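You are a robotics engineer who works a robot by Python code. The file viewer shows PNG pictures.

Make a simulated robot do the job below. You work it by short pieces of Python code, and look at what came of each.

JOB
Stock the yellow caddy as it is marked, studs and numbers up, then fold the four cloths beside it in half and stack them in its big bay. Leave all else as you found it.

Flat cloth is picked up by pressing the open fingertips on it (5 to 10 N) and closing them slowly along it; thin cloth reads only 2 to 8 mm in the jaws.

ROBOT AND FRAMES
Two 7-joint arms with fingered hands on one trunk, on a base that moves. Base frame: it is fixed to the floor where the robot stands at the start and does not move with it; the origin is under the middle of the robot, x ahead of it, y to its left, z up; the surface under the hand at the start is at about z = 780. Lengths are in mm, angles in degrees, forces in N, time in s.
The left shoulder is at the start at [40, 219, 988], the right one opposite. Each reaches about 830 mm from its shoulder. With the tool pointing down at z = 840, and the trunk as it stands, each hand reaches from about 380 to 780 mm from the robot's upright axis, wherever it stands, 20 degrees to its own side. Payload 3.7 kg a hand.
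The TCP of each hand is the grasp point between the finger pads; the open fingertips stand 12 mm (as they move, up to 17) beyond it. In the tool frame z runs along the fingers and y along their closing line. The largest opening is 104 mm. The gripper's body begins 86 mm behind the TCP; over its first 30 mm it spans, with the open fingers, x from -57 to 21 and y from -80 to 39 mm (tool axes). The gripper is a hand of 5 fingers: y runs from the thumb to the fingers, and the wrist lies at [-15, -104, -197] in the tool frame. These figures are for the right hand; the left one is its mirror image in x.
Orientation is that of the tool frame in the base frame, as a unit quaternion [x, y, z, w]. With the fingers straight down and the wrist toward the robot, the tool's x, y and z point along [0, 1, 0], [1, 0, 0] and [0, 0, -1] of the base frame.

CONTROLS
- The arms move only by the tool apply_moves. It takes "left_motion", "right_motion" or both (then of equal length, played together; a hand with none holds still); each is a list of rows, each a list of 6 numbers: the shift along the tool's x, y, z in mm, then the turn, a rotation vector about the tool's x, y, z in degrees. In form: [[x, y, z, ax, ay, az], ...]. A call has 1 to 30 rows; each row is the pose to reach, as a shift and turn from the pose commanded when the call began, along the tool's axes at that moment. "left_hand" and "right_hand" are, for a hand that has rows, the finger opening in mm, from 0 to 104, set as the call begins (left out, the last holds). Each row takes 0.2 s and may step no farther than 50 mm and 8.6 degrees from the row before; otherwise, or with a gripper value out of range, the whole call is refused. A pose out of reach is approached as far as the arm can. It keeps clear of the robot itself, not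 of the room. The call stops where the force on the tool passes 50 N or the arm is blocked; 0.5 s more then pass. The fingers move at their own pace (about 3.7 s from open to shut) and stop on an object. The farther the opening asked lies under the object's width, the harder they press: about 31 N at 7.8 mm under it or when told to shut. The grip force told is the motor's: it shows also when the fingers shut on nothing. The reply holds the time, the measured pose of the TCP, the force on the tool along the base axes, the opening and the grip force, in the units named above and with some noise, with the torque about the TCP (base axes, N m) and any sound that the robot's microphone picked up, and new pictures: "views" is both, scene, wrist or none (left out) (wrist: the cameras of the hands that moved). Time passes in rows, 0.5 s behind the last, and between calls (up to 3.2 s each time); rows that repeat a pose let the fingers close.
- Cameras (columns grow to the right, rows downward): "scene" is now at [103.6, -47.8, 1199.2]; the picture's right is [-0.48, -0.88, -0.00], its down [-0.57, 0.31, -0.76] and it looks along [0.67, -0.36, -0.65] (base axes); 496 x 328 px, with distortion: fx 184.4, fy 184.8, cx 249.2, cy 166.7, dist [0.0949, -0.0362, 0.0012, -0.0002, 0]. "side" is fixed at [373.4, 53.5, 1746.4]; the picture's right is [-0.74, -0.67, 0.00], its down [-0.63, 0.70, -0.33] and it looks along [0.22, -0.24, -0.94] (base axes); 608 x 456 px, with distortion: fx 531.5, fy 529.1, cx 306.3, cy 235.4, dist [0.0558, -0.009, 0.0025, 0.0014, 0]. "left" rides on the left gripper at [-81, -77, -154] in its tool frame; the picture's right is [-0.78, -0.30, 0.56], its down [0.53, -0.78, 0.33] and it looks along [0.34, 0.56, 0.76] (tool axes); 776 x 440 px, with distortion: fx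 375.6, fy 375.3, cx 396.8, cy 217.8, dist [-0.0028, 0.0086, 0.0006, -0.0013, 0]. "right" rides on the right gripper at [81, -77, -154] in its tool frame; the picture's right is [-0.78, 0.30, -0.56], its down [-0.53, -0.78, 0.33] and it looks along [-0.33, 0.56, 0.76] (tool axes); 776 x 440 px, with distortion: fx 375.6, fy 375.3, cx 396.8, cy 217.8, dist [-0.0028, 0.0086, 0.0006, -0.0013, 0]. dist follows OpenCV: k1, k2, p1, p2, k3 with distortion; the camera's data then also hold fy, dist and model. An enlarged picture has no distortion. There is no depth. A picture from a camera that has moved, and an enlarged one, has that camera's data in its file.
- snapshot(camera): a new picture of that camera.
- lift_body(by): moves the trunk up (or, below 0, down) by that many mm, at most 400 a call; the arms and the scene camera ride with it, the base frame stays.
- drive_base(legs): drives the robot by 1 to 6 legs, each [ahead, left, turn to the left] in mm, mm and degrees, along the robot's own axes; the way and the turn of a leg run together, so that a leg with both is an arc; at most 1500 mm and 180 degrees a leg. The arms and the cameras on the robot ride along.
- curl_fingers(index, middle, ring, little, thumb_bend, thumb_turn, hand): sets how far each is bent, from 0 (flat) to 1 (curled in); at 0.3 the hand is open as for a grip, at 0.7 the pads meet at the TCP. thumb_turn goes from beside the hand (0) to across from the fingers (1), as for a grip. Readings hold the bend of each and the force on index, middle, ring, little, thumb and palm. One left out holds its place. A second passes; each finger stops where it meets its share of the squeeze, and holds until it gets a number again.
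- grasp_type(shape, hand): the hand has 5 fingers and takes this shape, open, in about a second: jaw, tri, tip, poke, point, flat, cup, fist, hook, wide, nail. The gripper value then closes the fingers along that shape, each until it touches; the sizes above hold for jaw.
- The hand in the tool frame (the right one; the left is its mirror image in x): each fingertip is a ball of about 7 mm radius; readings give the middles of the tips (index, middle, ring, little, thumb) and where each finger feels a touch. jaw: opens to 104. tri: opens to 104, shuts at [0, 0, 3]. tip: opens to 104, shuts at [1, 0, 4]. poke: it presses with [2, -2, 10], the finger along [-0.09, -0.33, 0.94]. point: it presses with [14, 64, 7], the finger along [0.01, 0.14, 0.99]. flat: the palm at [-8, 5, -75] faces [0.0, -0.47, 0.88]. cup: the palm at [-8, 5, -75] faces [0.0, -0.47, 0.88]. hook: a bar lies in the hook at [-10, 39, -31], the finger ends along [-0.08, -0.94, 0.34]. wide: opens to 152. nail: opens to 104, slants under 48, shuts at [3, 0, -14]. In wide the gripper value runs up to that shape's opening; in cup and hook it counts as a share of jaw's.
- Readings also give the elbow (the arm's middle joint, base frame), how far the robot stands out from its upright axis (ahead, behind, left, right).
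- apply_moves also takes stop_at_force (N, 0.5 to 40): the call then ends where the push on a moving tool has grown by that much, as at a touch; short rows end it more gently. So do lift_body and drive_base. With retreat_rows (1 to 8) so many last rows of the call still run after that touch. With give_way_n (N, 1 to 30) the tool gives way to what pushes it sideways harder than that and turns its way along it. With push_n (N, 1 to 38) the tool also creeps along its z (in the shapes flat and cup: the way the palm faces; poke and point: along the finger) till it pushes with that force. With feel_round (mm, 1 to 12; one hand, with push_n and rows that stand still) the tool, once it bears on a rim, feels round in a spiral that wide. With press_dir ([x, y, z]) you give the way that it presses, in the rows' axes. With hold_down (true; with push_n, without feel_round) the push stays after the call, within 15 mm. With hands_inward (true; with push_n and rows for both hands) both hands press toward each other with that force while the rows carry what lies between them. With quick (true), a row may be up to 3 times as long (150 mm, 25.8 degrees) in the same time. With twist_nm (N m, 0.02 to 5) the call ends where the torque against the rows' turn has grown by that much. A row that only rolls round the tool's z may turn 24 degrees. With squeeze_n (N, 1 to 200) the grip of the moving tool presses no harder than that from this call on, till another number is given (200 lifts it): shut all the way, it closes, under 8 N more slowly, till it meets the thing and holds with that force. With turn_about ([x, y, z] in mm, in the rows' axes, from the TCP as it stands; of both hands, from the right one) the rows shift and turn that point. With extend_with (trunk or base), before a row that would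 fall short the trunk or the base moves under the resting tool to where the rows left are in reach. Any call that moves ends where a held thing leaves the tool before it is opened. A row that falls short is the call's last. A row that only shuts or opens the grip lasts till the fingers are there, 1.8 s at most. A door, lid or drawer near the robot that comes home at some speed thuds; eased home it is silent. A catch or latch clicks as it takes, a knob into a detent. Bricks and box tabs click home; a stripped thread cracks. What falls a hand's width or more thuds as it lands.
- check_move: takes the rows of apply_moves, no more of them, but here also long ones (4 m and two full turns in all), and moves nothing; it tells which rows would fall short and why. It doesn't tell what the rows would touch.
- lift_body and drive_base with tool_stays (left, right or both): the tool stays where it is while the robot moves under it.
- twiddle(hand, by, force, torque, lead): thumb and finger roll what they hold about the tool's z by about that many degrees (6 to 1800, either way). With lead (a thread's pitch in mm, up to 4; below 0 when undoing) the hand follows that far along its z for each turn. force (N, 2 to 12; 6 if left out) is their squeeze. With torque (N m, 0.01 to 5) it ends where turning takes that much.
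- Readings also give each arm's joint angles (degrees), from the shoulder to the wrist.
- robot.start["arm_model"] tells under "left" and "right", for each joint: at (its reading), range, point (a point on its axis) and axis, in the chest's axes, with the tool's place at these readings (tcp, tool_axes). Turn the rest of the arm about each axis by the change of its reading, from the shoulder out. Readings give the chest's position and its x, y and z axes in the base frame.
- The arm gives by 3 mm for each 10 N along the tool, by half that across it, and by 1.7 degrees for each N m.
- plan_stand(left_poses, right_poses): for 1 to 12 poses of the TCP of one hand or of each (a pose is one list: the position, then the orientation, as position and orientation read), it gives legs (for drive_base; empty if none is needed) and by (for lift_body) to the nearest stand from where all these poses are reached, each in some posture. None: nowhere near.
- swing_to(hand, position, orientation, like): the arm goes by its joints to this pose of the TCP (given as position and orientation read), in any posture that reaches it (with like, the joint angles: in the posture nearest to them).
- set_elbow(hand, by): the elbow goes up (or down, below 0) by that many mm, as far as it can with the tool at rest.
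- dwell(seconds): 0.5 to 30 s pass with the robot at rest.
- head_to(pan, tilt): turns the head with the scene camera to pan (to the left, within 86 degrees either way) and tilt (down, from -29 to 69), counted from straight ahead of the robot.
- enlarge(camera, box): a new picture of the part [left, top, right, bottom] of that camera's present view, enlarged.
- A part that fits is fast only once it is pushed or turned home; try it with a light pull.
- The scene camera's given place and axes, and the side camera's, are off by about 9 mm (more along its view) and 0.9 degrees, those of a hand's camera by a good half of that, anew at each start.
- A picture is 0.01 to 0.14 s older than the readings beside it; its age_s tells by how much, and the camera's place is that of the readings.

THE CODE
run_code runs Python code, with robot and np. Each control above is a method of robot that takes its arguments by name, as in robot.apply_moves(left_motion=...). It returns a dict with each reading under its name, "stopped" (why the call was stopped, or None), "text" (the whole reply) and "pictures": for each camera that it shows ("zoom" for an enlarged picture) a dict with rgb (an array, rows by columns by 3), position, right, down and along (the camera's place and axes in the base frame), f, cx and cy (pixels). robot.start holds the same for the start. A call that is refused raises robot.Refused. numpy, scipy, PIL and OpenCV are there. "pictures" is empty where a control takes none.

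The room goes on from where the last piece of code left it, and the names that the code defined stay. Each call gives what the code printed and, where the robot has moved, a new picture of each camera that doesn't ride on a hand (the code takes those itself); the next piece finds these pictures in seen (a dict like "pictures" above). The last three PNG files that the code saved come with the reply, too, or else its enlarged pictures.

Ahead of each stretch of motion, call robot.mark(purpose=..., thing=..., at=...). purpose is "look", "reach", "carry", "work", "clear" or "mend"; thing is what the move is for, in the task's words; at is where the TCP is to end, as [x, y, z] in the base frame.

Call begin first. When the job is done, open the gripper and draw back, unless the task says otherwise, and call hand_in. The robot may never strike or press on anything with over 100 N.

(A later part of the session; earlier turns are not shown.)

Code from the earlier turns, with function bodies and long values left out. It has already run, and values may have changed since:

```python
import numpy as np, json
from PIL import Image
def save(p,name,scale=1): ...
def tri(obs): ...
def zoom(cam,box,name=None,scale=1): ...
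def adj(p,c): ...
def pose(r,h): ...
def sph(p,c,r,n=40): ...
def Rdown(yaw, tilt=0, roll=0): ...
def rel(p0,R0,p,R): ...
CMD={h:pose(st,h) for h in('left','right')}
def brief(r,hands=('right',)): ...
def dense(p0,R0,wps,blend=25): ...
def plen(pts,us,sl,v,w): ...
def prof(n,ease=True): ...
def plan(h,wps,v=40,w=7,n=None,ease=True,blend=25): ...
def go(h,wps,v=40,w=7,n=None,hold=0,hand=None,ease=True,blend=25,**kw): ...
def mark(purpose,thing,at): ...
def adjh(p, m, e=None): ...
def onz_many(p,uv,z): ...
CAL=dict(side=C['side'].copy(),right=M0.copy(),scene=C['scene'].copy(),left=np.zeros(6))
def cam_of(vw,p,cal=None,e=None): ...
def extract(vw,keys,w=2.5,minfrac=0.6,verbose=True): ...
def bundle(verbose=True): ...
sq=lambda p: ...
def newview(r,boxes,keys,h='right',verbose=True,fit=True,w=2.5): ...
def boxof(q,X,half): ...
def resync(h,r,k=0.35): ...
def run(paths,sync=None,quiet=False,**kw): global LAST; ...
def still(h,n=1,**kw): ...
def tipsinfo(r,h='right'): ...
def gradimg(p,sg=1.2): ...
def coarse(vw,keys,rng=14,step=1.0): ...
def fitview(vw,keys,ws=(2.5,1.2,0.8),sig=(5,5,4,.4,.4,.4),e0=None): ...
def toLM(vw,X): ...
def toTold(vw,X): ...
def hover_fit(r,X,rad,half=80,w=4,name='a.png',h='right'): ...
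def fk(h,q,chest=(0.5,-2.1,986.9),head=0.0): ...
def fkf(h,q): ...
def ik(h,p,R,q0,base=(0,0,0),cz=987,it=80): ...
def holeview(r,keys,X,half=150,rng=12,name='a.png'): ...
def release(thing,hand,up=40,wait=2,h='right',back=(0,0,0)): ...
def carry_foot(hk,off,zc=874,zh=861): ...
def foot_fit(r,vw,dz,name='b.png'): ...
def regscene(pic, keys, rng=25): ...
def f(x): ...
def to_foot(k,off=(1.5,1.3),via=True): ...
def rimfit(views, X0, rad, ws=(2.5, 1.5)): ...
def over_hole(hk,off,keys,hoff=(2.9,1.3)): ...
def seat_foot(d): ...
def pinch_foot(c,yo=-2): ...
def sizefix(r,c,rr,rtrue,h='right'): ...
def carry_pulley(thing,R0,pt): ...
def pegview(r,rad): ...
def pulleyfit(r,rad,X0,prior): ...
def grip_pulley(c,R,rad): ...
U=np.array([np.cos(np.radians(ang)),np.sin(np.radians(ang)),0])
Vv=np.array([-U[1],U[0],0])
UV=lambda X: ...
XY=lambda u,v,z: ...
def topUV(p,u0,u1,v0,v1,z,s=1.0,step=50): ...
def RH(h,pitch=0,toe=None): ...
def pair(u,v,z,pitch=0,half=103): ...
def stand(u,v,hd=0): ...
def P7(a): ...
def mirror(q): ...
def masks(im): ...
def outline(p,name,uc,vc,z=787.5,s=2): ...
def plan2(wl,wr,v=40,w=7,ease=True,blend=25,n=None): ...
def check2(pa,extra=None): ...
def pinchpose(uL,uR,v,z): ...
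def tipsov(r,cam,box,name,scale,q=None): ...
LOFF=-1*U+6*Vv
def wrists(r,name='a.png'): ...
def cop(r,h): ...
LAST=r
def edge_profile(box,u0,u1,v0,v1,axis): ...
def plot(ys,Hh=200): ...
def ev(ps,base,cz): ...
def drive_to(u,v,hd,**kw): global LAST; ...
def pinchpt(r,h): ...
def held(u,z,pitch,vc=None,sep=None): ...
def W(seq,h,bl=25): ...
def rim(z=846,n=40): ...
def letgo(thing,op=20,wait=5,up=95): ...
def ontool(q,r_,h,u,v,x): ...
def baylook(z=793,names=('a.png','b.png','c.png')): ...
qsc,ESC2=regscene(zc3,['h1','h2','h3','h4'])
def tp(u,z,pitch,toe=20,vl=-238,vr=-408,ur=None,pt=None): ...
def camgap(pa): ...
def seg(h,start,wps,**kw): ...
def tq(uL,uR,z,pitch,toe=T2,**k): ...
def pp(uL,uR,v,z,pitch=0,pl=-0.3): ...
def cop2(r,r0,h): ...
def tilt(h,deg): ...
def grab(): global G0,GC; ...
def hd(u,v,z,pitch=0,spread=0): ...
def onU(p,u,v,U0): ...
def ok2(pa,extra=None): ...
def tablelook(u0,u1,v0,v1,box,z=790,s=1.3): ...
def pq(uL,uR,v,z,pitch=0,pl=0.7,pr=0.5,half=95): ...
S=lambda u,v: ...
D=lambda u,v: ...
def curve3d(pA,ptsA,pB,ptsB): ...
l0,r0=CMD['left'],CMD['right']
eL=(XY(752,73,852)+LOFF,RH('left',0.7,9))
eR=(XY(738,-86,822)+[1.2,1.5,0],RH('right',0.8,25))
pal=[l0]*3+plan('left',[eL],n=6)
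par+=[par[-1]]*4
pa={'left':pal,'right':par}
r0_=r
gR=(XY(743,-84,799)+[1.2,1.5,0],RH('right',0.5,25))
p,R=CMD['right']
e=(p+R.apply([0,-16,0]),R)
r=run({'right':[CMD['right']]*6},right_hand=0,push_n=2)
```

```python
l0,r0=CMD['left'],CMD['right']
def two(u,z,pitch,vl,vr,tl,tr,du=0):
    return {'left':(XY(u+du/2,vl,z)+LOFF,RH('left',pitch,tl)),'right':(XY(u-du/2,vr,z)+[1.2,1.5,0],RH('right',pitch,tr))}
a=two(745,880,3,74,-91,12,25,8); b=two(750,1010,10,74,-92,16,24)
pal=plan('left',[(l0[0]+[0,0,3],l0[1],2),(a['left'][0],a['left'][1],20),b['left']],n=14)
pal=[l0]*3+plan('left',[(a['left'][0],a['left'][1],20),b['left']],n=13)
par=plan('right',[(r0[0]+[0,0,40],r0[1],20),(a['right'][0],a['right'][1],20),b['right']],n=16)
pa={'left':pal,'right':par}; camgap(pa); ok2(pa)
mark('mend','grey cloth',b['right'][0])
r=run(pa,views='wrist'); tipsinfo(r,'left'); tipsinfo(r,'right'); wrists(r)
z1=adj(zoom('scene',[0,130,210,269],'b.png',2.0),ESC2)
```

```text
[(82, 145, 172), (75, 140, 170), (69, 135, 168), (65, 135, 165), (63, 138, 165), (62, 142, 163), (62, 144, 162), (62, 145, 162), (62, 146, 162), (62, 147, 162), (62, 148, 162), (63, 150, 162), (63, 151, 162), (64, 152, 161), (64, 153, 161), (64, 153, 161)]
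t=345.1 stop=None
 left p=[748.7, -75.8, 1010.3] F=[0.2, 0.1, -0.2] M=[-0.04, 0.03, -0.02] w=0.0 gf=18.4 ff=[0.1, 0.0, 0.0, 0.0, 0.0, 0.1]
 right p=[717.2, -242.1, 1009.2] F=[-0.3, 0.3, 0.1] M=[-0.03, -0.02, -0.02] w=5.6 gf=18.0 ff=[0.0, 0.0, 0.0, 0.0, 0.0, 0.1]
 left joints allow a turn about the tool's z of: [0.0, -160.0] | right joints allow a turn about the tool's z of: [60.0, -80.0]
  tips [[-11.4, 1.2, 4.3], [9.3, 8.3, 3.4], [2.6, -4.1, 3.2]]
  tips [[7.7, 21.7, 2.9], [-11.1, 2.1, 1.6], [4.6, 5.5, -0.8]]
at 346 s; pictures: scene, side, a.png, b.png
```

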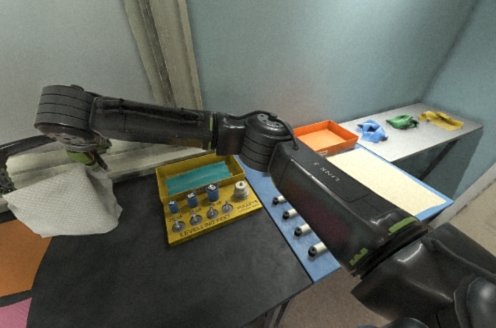

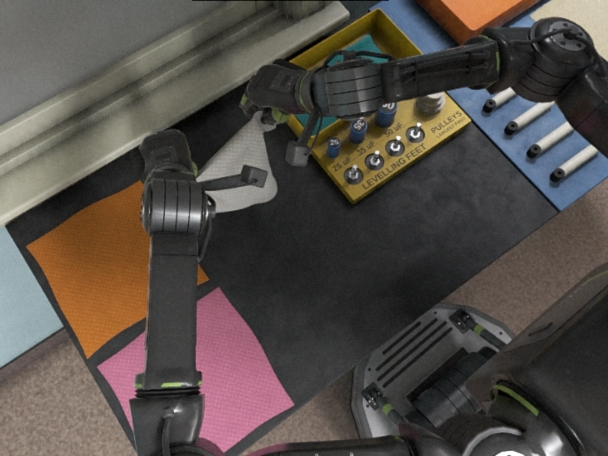

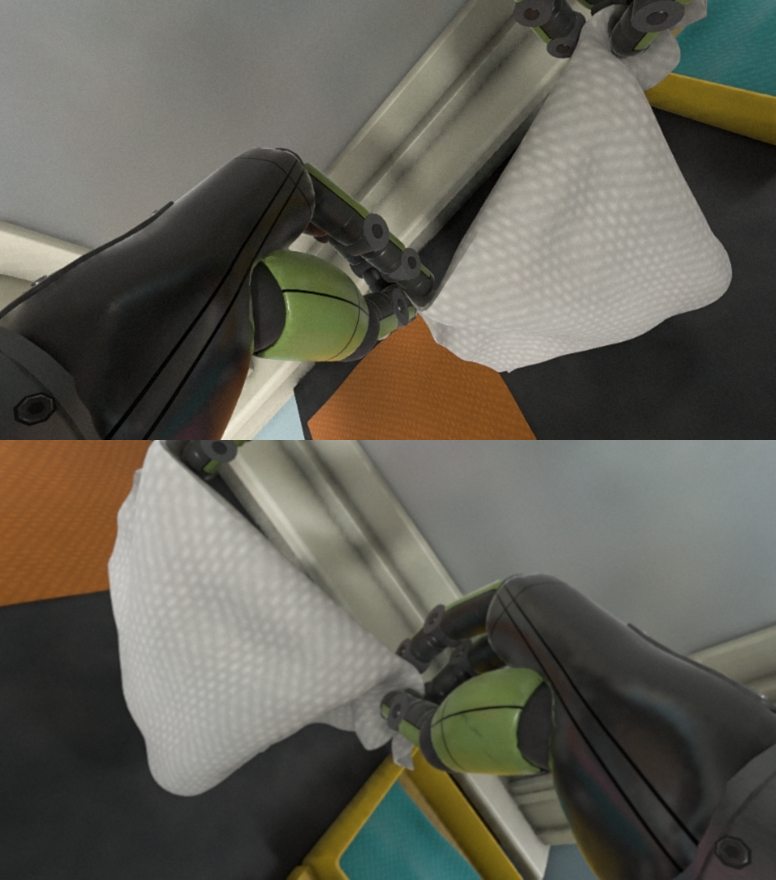

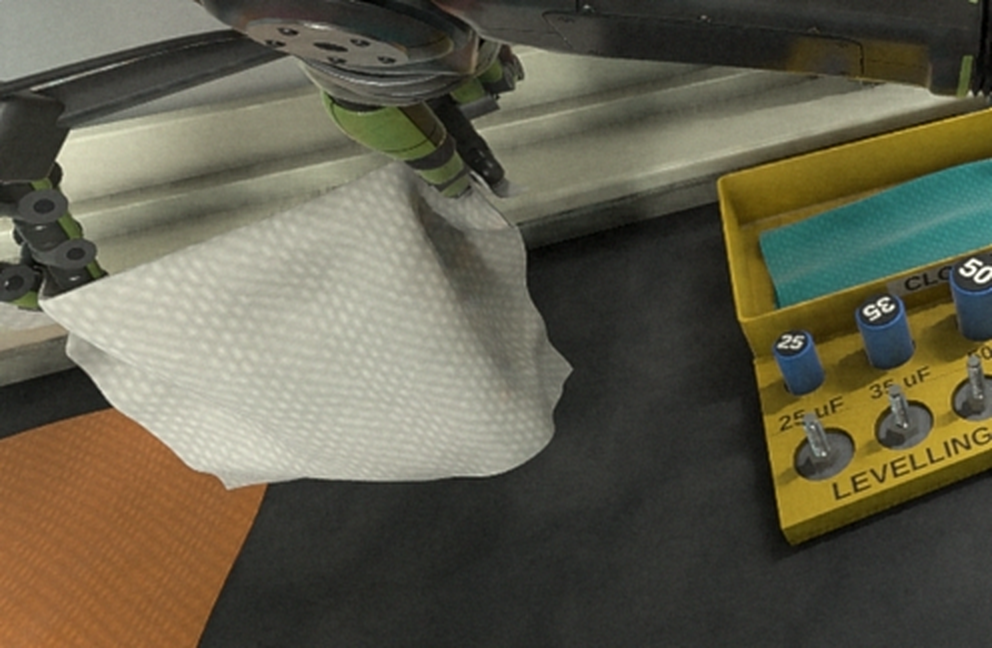

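```python
qR=adjh(robot.snapshot(camera='right')['pictures']['right'],CAL['right']); qL=adj(robot.snapshot(camera='left')['pictures']['left'],np.r_[-7*Vv+2*U,0,0,0])
Image.fromarray(np.vstack([qL['rgb'],qR['rgb']])).save('a.png')
z1=adj(zoom('scene',[0,150,140,243],'b.png',2.0),ESC2)
z2=sq(zoom('side',[150,80,330,230],'c.png',1.6))
```

```text
at 346 s; pictures: a.png, b.png, c.png
```

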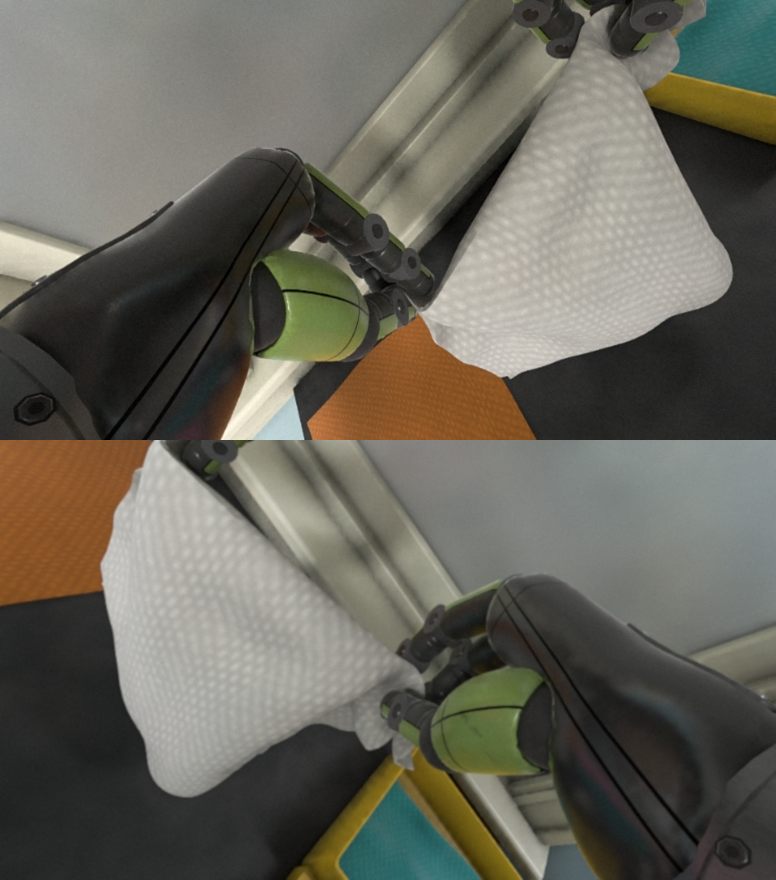

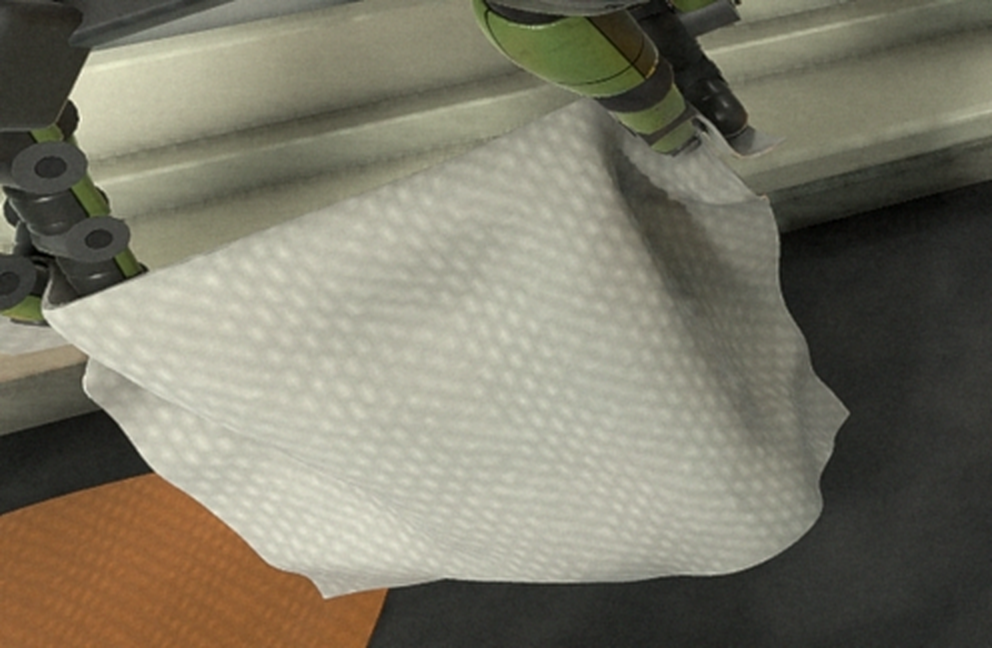

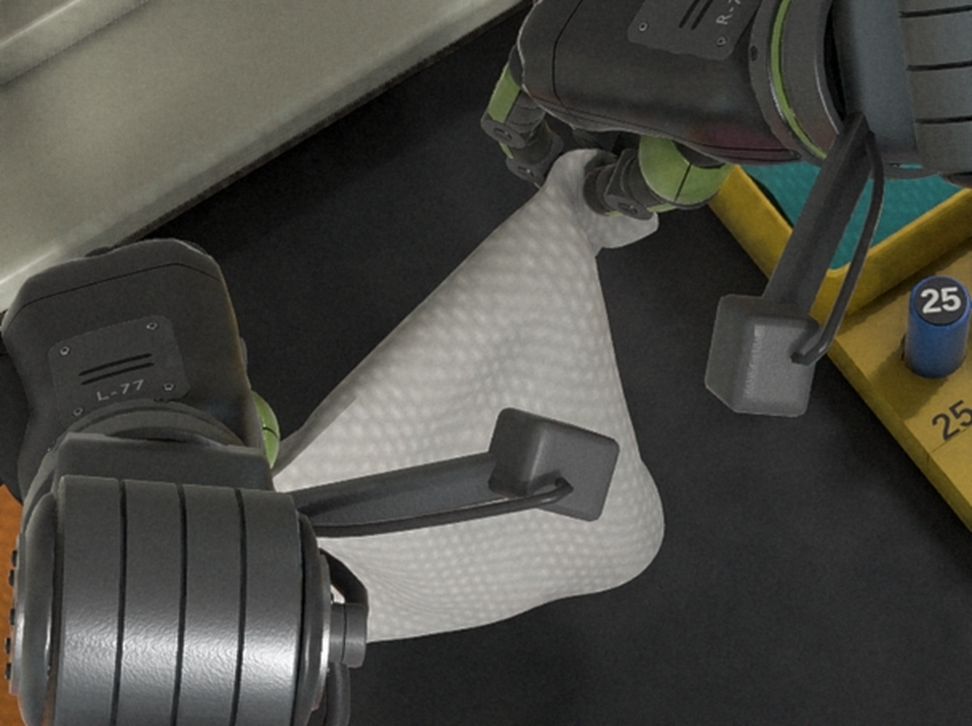

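```python
S=lambda u,v:(z1,u/2,v/2); D=lambda u,v:(z2,u/1.6,v/1.6)
for n,obs in dict(botL=[S(326,597),(qL,510,377),(qR,103,145)],bulge=[S(790,553),D(652,560),(qL,724,290),(qR,180,353)],topR=[S(585,99),D(575,150),(qL,597,18),(qR,420,238)],topL=[S(47,310),(qL,419,308)],kinkR=[S(766,198),D(657,225),(qR,368,309)],cornR=[S(775,143),(qR,411,326)]).items():
    X,res=tri(obs); print(n,UV(X).round(1),res)
print([onU(z1,849/2,413/2,u).round() for u in(720,750,780)])
print(LAST['left_ft_force'],LAST['right_ft_force'])
```

```text
botL [751.5  98.1 842. ] [1.7, 2.6, 2.0]
bulge [706.4 -55.7 833.7] [1.3, 3.3, 6.8, 4.6]
topR [ 755.5  -74.8 1031.7] [5.0, 6.1, 3.1, 1.8]
topL [ 731.1   66.5 1012.2] [1.2, 1.2]
kinkR [ 753.  -100.2  973.7] [0.7, 3.0, 3.3]
cornR [ 750.5 -113.   997.9] [0.6, 0.6]
[array([720., -96., 888.]), array([750., -85., 857.]), array([780., -73., 827.])]
[0.2, 0.1, -0.2] [-0.3, 0.3, 0.1]
at 346 s; pictures: none, as the robot has not moved
```

```python
b=two(600,992,4,80,-114,8,14)
pa=plan2([b['left']],[b['right']],n=12); camgap({h:pa[h][::3] for h in pa})
e=two(850,808,14,80,-114,8,14)
ok2(pa,e)
mark('mend','grey cloth',b['right'][0])
r=run(pa,views='wrist'); tipsinfo(r,'left'); tipsinfo(r,'right'); wrists(r)
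z1=adj(zoom('scene',[0,170,210,309],'b.png',2.0),ESC2)
z2=sq(zoom('side',[190,130,390,300],'c.png',1.4))
```

```text
[(63, 153, 160), (62, 153, 160), (61, 154, 160), (62, 156, 161)]
t=349.1 stop=None
 left p=[602.6, -43.7, 992.4] F=[-1.0, -10.4, 0.8] M=[-0.15, 0.02, 0.04] w=0.0 gf=18.7 ff=[0.1, 0.0, 0.0, 0.0, 0.0, 0.0]
 right p=[563.1, -230.6, 992.5] F=[0.5, 10.6, -0.6] M=[-0.07, -0.01, 0.18] w=5.0 gf=18.2 ff=[0.1, 0.0, 0.1, 0.0, 0.0, 0.0]
 left joints allow a turn about the tool's z of: [20.0, -330.0] | right joints allow a turn about the tool's z of: [90.0, -180.0]
  tips [[-12.5, 2.7, 4.3], [9.9, 10.1, 3.5], [2.6, -3.1, 3.6]]
  tips [[8.9, 22.8, 3.8], [-9.0, 1.9, 1.3], [8.8, 9.0, -2.6]]
at 349 s; pictures: scene, side, a.png, b.png, c.png
```

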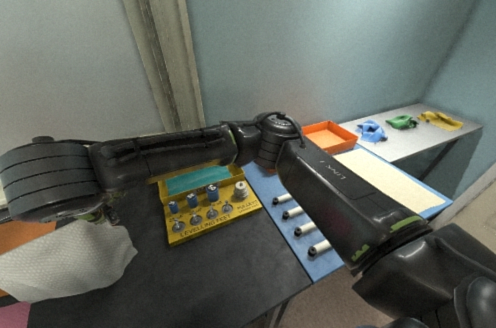

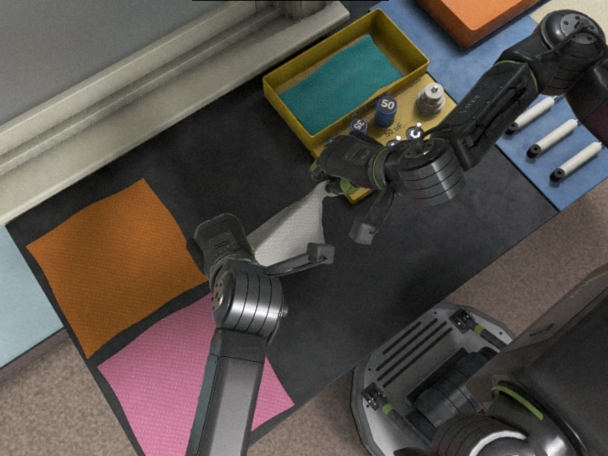

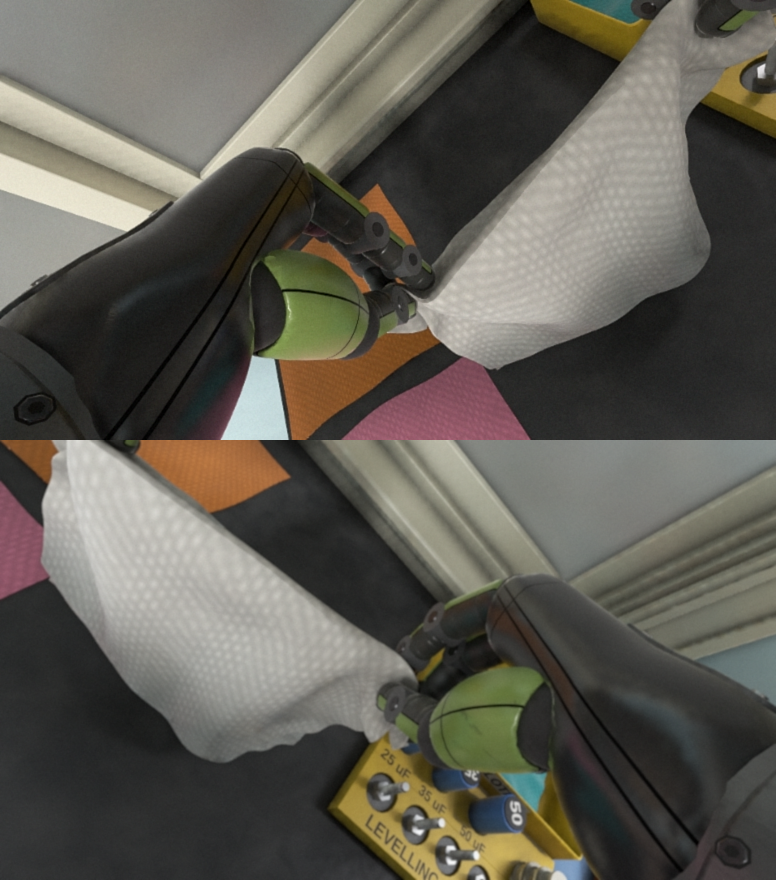

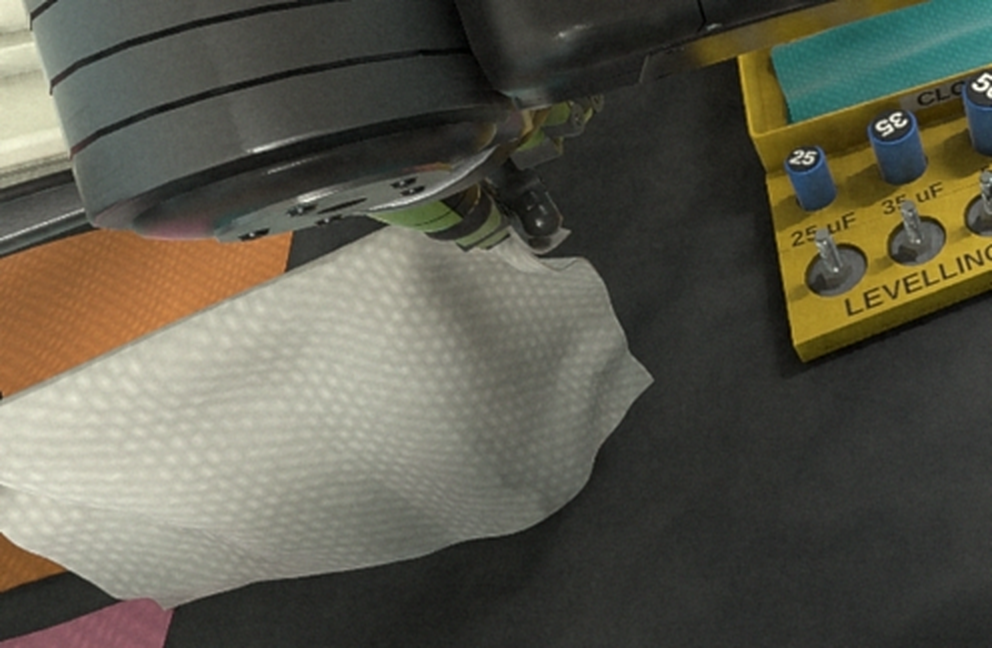

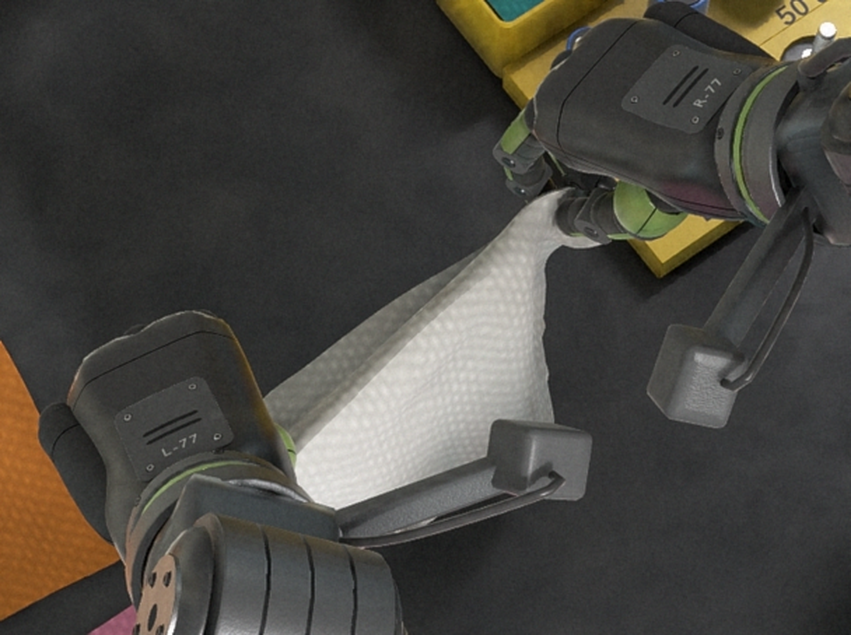

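```python
seq=[two(604,968,4,74,-107,9,15),two(645,942,4,74,-107,9,15),two(790,825,6,74,-107,9,15),two(838,803,8,74,-107,9,15)]
pa=plan2(W(seq,'left',14),W(seq,'right',14),n=22); camgap({h:pa[h][::4] for h in pa}); ok2(pa)
mark('mend','grey cloth',seq[-1]['right'][0])
r=run(pa)
qL,qR,zsd=tablelook(620,900,-180,130,[130,80,350,300])
z1=adj(zoom('scene',[30,175,180,274],'b.png',2.0),ESC2)
```

```text
[(60, 154, 160), (52, 147, 153), (52, 147, 153), (52, 147, 153), (52, 147, 153), (52, 147, 153)]
t=354.2 stop=None
 left p=[836.0, -94.1, 803.8] F=[0.3, -0.7, 1.4] M=[-0.08, 0.06, -0.01] w=0.0 gf=18.3 ff=[0.1, 0.0, 0.1, 0.0, 0.0, 0.0]
 right p=[798.4, -274.8, 802.8] F=[-0.7, 2.2, 0.2] M=[-0.07, -0.07, -0.01] w=5.0 gf=18.0 ff=[0.1, 0.1, 0.1, 0.0, 0.0, 0.0]
 left joints allow a turn about the tool's z of: [0.0, -100.0] | right joints allow a turn about the tool's z of: [20.0, -30.0]
at 354 s; pictures: scene, side, a.png, c.png, b.png
```

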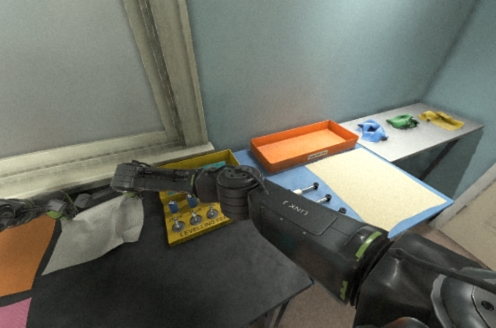

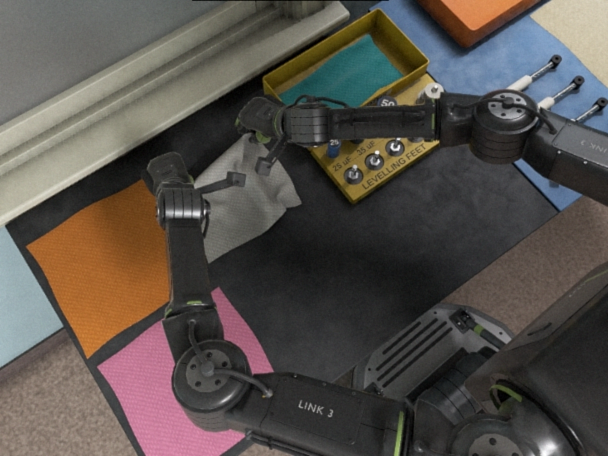

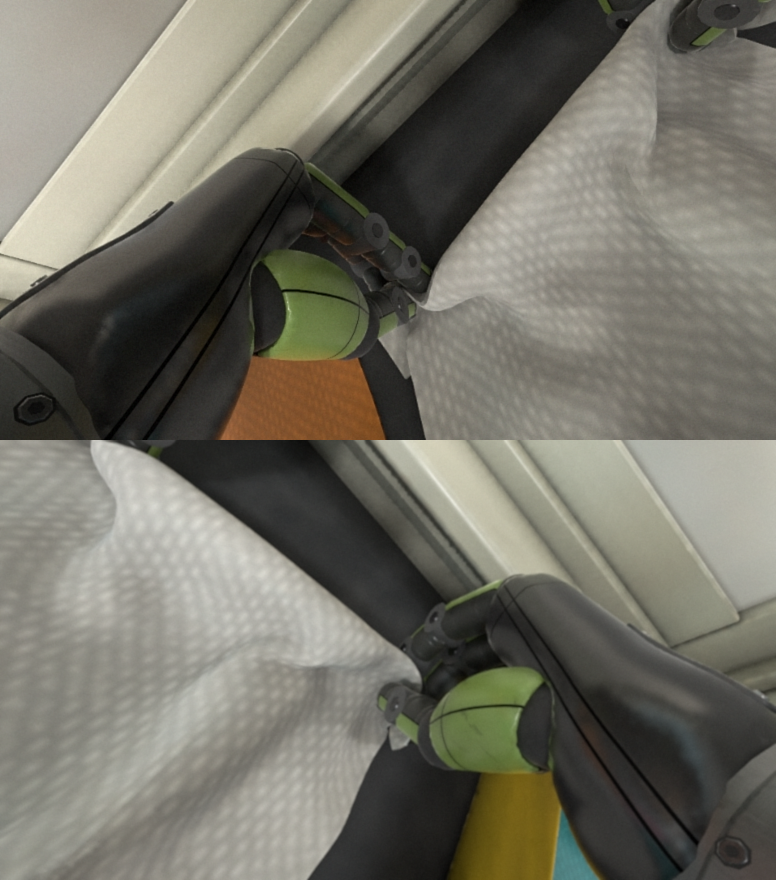

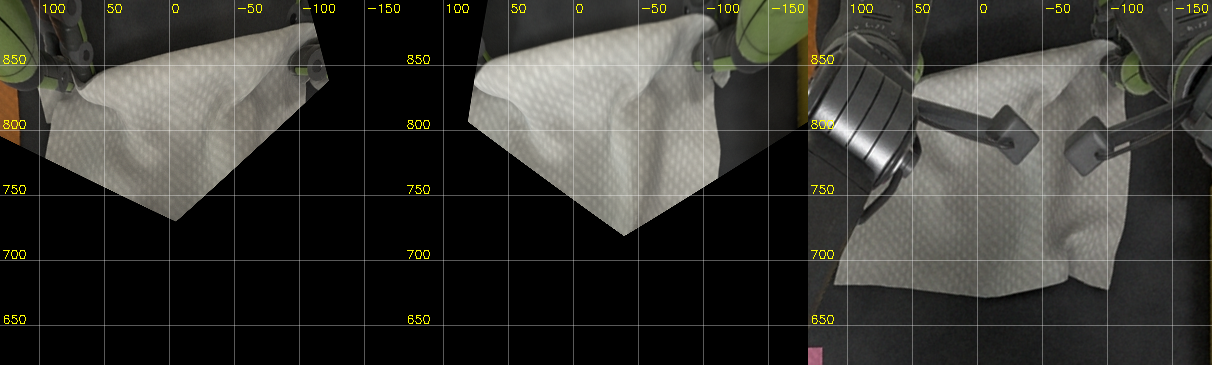

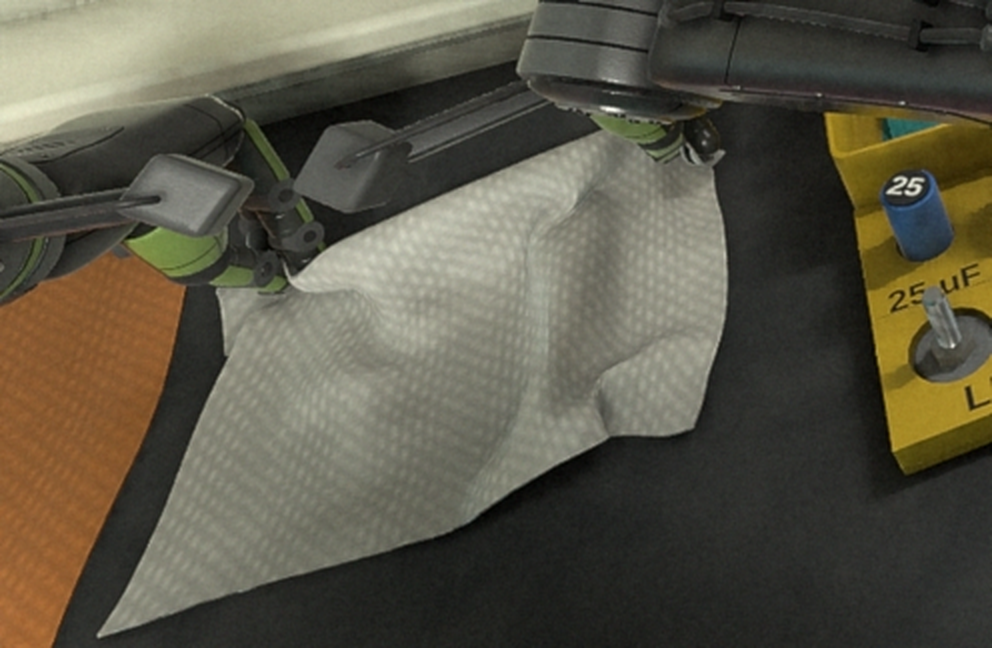

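```python
pa={}
for h in('left','right'):
    p,R=CMD[h]; pa[h]=[(p+[0,0,1.5],R)]*5+seg(h,(p+[0,0,1.5],R),[(p+[0,0,40]-2*U,R,15),(p+[0,0,62]-30*U+(8*Vv if h=='left' else -4*Vv),RH(h,2,9 if h=='left' else 15))],n=8)
ok2(pa); mark('mend','grey cloth',pa['right'][-1][0])
r=run(pa,left_hand=50,right_hand=50)
qL,qR,zsd=tablelook(640,920,-180,130,[130,80,350,300])
z1=adj(zoom('scene',[30,175,180,274],'b.png',2.0),ESC2)
```

```text
t=357.1 stop=None
 left p=[808.0, -80.3, 864.4] F=[0.3, 0.3, 0.2] M=[-0.02, 0.06, -0.02] w=50.2 gf=0.0 ff=[0.0, 0.0, 0.0, 0.1, 0.0, 0.0]
 right p=[768.8, -272.7, 865.5] F=[-0.2, 0.4, 0.1] M=[-0.05, -0.03, -0.02] w=50.2 gf=0.0 ff=[0.1, 0.0, 0.0, 0.0, 0.1, 0.0]
 left joints allow a turn about the tool's z of: [0.0, -110.0] | right joints allow a turn about the tool's z of: [40.0, -50.0]
at 357 s; pictures: scene, side, a.png, c.png, b.png
```

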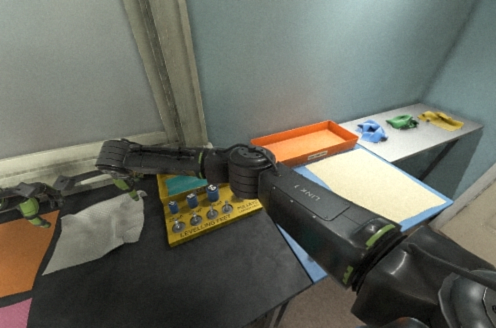

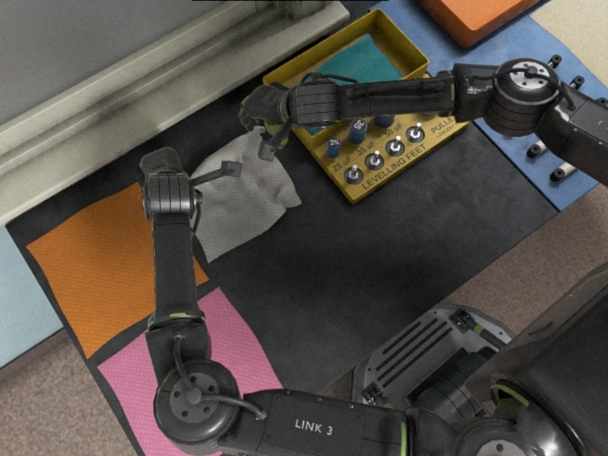

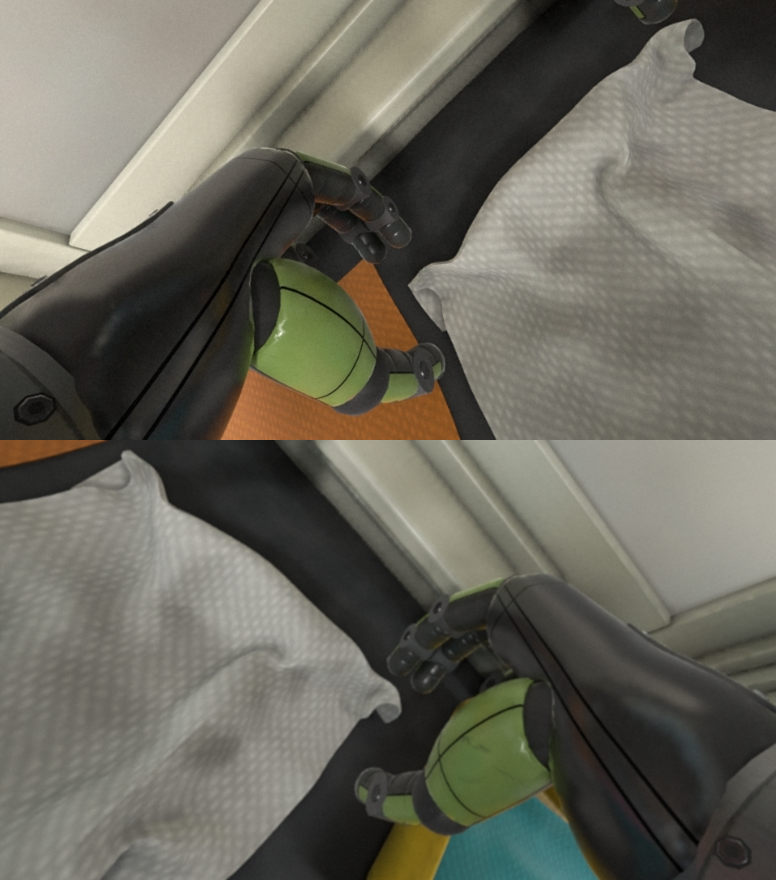

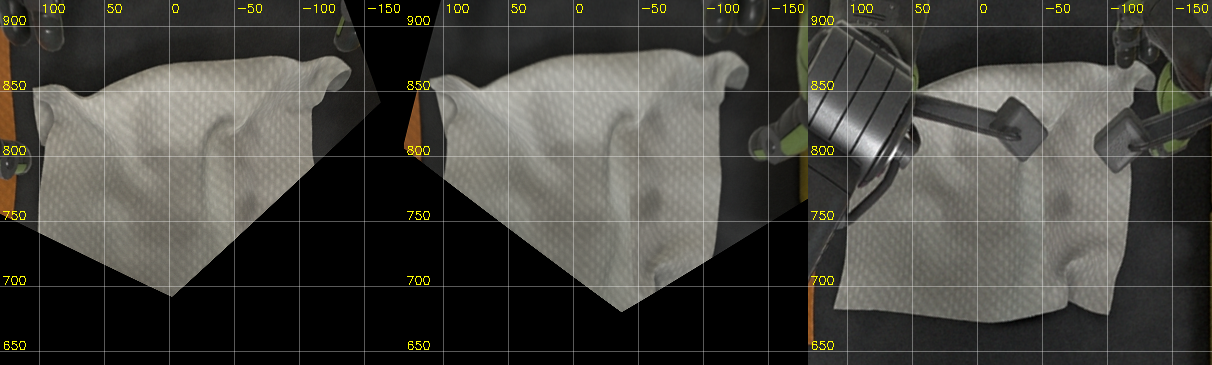

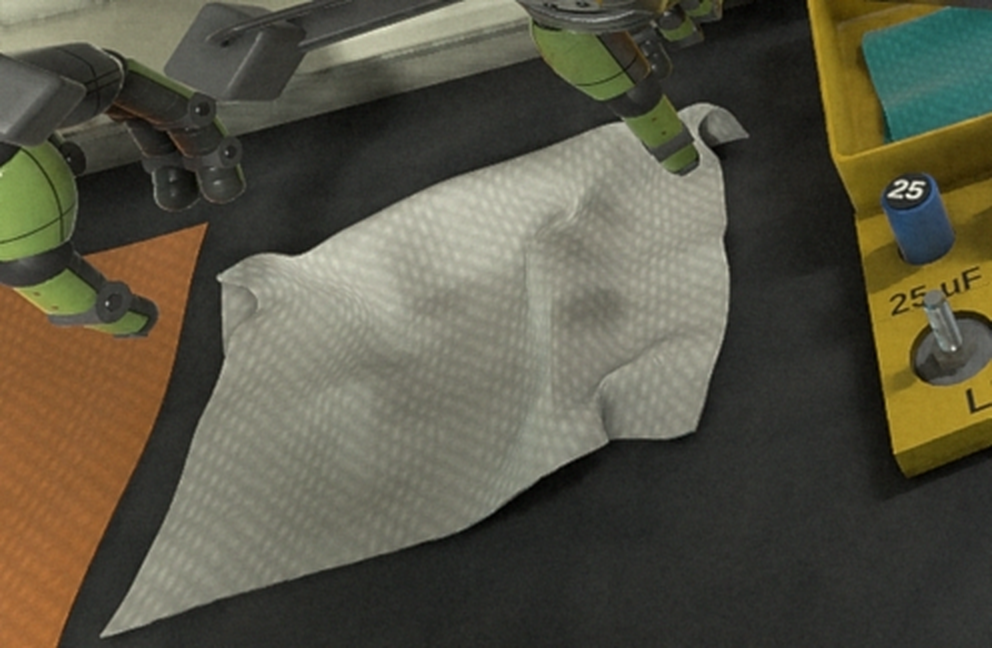

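```python
l0,r0=CMD['left'],CMD['right']
gL=(XY(802,70,800)+LOFF,RH('left',0.7,4)); eR=(XY(790,-112,862),RH('right',1,20))
pal=plan('left',[(gL[0]+[0,0,30],gL[1],15),gL],n=8); par=plan('right',[eR],n=8)
pa={'left':pal,'right':par}; camgap(pa); ok2(pa)
mark('reach','grey cloth',gL[0])
r=run(pa,left_hand=38,right_hand=38); r0_=r
r=run({'left':[CMD['left']]*4},push_n=3.5); cop2(r,r0_,'left')
qL=adj(robot.snapshot(camera='left')['pictures']['left'],np.r_[-7*Vv+2*U,0,0,0]); save(qL,'a.png')
z1=adj(zoom('scene',[30,190,130,276],'b.png',2.0),ESC2)
```

```text
[(62, 155, 163), (61, 150, 160), (61, 145, 155), (63, 141, 150), (70, 141, 150), (78, 143, 152), (85, 142, 154), (88, 140, 155)]
t=359.3 stop=None
 left p=[798.9, -90.2, 800.4] F=[0.1, 0.0, 0.1] M=[0.0, 0.01, 0.0] w=37.6 gf=0.1 ff=[0.0, 0.1, 0.0, 0.0, 0.0, 0.0]
 right p=[749.7, -273.1, 861.9] F=[-0.3, 0.5, 0.4] M=[-0.07, -0.02, -0.04] w=38.9 gf=0.0 ff=[0.0, 0.1, 0.1, 0.1, 0.0, 0.0]
 left joints allow a turn about the tool's z of: [10.0, -100.0] | right joints allow a turn about the tool's z of: [50.0, -60.0]
t=360.7 stop=None
 left p=[799.3, -90.9, 795.7] F=[0.6, 0.7, 1.2] M=[-0.04, 0.0, -0.01] w=37.6 gf=0.0 ff=[0.0, 0.0, 0.0, 0.0, 0.1, 0.1]
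 left joints allow a turn about the tool's z of: [10.0, -100.0]
left F [0.3 0.8 1.1] cop u,v [ 13. -42.] tips [[826.5, 65.9, 791.8], [828.3, 82.0, 792.5], [774.5, 77.2, 793.6]]
at 361 s; pictures: scene, side, a.png, b.png
```

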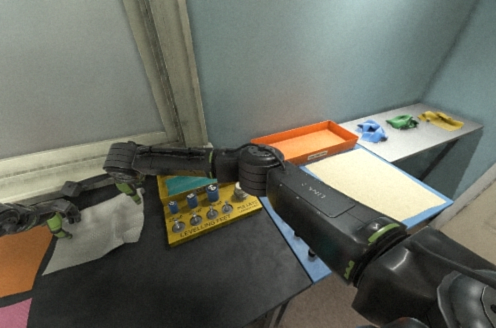

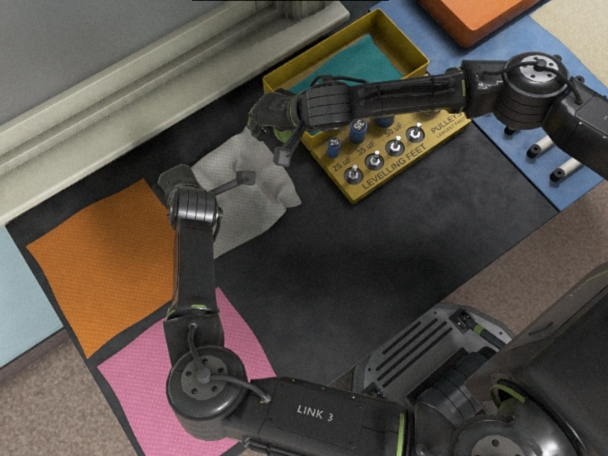

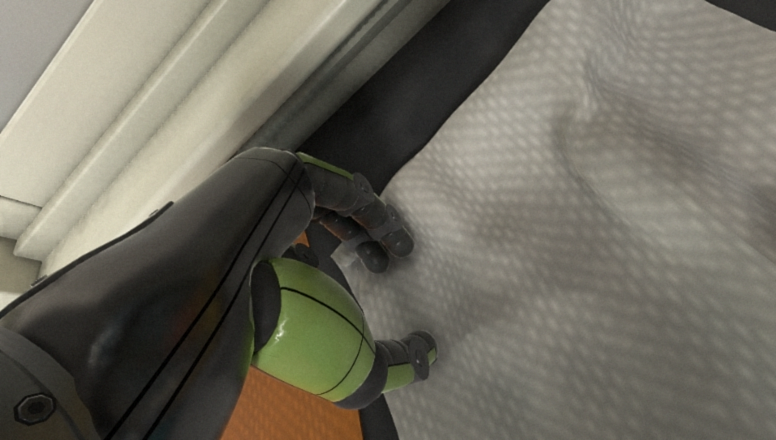

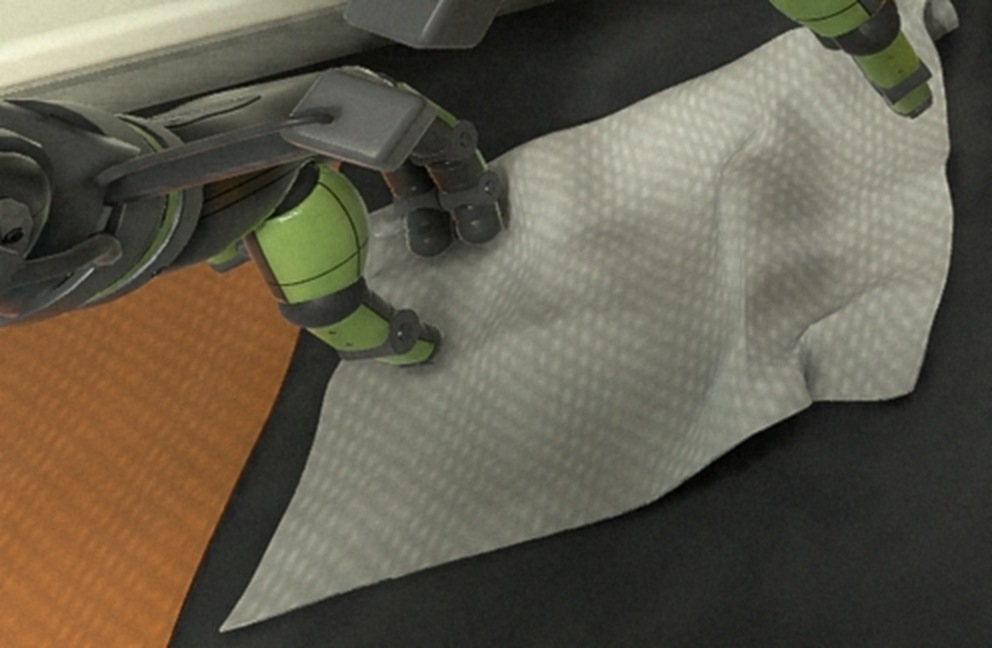

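```python
r=run({'left':[tilt('left',1.7)]*4},push_n=4); cop2(r,r0_,'left')
mark('work','grey cloth',CMD['left'][0])
r=run({'left':[CMD['left']]*9},left_hand=0,squeeze_n=18,push_n=3); tipsinfo(r,'left')
qL=adj(robot.snapshot(camera='left')['pictures']['left'],np.r_[-7*Vv+2*U,0,0,0]); save(qL,'a.png')
z1=adj(zoom('scene',[30,190,130,276],'b.png',2.0),ESC2)
```

```text
t=361.6 stop=None
 left p=[799.4, -90.9, 795.2] F=[-0.1, 0.8, 4.3] M=[0.03, 0.13, 0.0] w=38.3 gf=0.1 ff=[0.0, 0.1, 0.1, 0.0, 0.0, 0.0]
 left joints allow a turn about the tool's z of: [10.0, -100.0]
left F [-0.4  0.7  4.2] cop u,v [-28.  -1.] tips [[826.7, 65.9, 792.1], [828.4, 82.1, 792.8], [774.1, 78.0, 791.6]]
t=365.9 stop=None
 left p=[799.3, -90.8, 794.9] F=[-0.7, -0.6, 1.8] M=[-0.02, 0.08, -0.01] w=0.0 gf=18.2 ff=[0.1, 0.1, 0.0, 0.1, 0.0, 0.0]
 left joints allow a turn about the tool's z of: [10.0, -100.0]
  tips [[-7.1, -1.5, 3.7], [8.8, -1.4, 3.8], [1.3, -6.3, 4.1]]
at 367 s; pictures: scene, side, a.png, b.png
```

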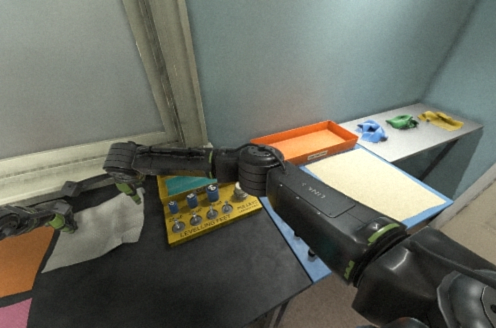

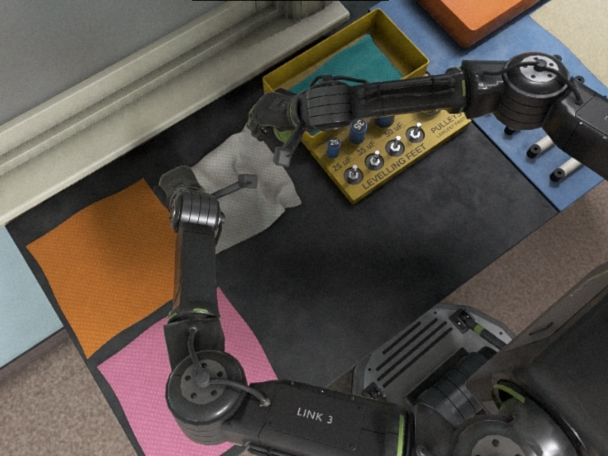

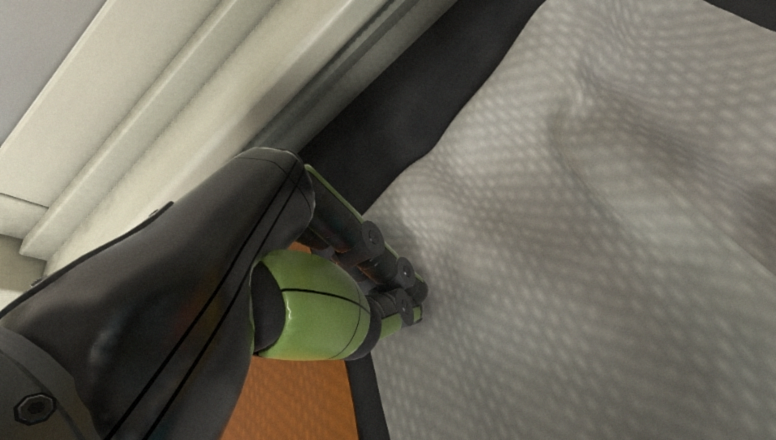

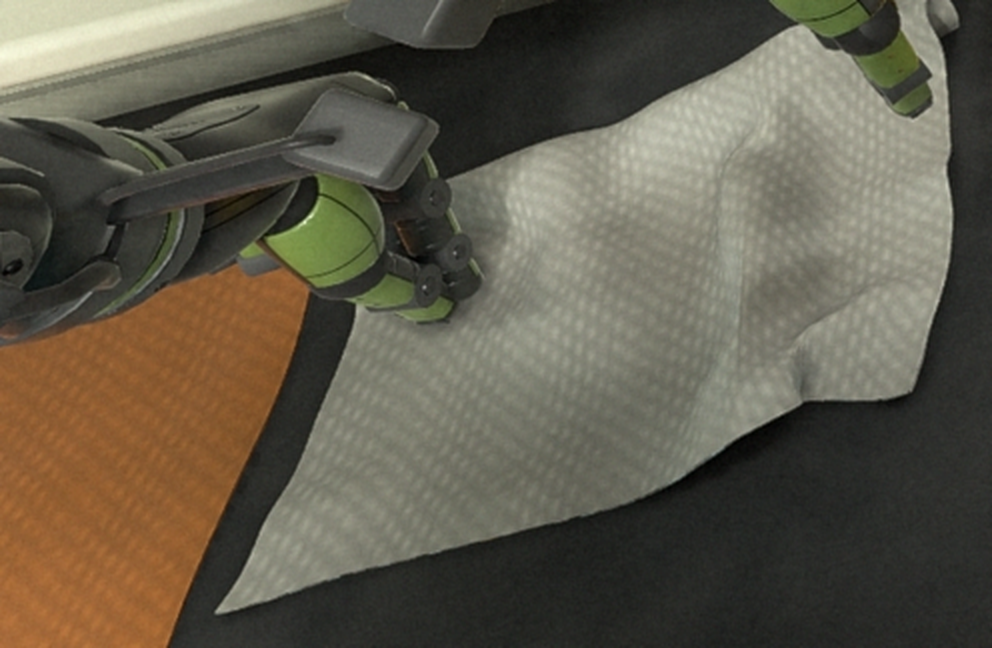

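```python
l0=CMD['left']
hL=(XY(806,70,808)+LOFF,RH('left',1.4,4)); gL=(XY(806,70,798)+LOFF,RH('left',1.4,4))
mark('mend','grey cloth',gL[0])
r=run({'left':plan('left',[(l0[0]+[0,0,10],l0[1],5),hL],n=3)}); 
r=run({'left':[hL]*6},left_hand=40); r0_=r
r=run({'left':seg('left',hL,[gL],n=2)+[gL]*5},push_n=7); cop2(r,r0_,'left')
qL=adj(robot.snapshot(camera='left')['pictures']['left'],np.r_[-7*Vv+2*U,0,0,0]); save(qL,'a.png')
z2=sq(zoom('side',[150,100,330,280])); Image.fromarray(np.hstack([topUV(q,650,900,-150,130,790,1.6) for q in(qL,z2)])).save('c.png')
```

```text
t=368.5 stop=None
 left p=[803.8, -91.2, 807.3] F=[0.4, 0.1, -0.1] M=[-0.02, 0.05, -0.02] w=0.0 gf=3.7 ff=[0.0, 0.0, 0.0, 0.0, 0.1, 0.1]
 left joints allow a turn about the tool's z of: [10.0, -100.0]
t=369.9 stop=None
 left p=[803.6, -91.8, 808.1] F=[0.6, 0.1, 0.3] M=[-0.01, 0.09, -0.02] w=39.9 gf=0.0 ff=[0.0, 0.0, 0.1, 0.0, 0.0, 0.1]
 left joints allow a turn about the tool's z of: [10.0, -100.0]
t=371.8 stop=None
 left p=[804.1, -91.2, 794.7] F=[-1.2, 0.5, 7.5] M=[0.03, 0.09, -0.03] w=40.3 gf=0.1 ff=[0.0, 0.0, 0.0, 0.0, 0.1, 0.1]
 left joints allow a turn about the tool's z of: [10.0, -100.0]
left F [-1.8  0.   7.2] cop u,v [2. 5.] tips [[832.5, 66.5, 791.5], [833.7, 82.3, 791.7], [777.1, 77.5, 790.9]]
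at 372 s; pictures: scene, side, a.png, c.png
```

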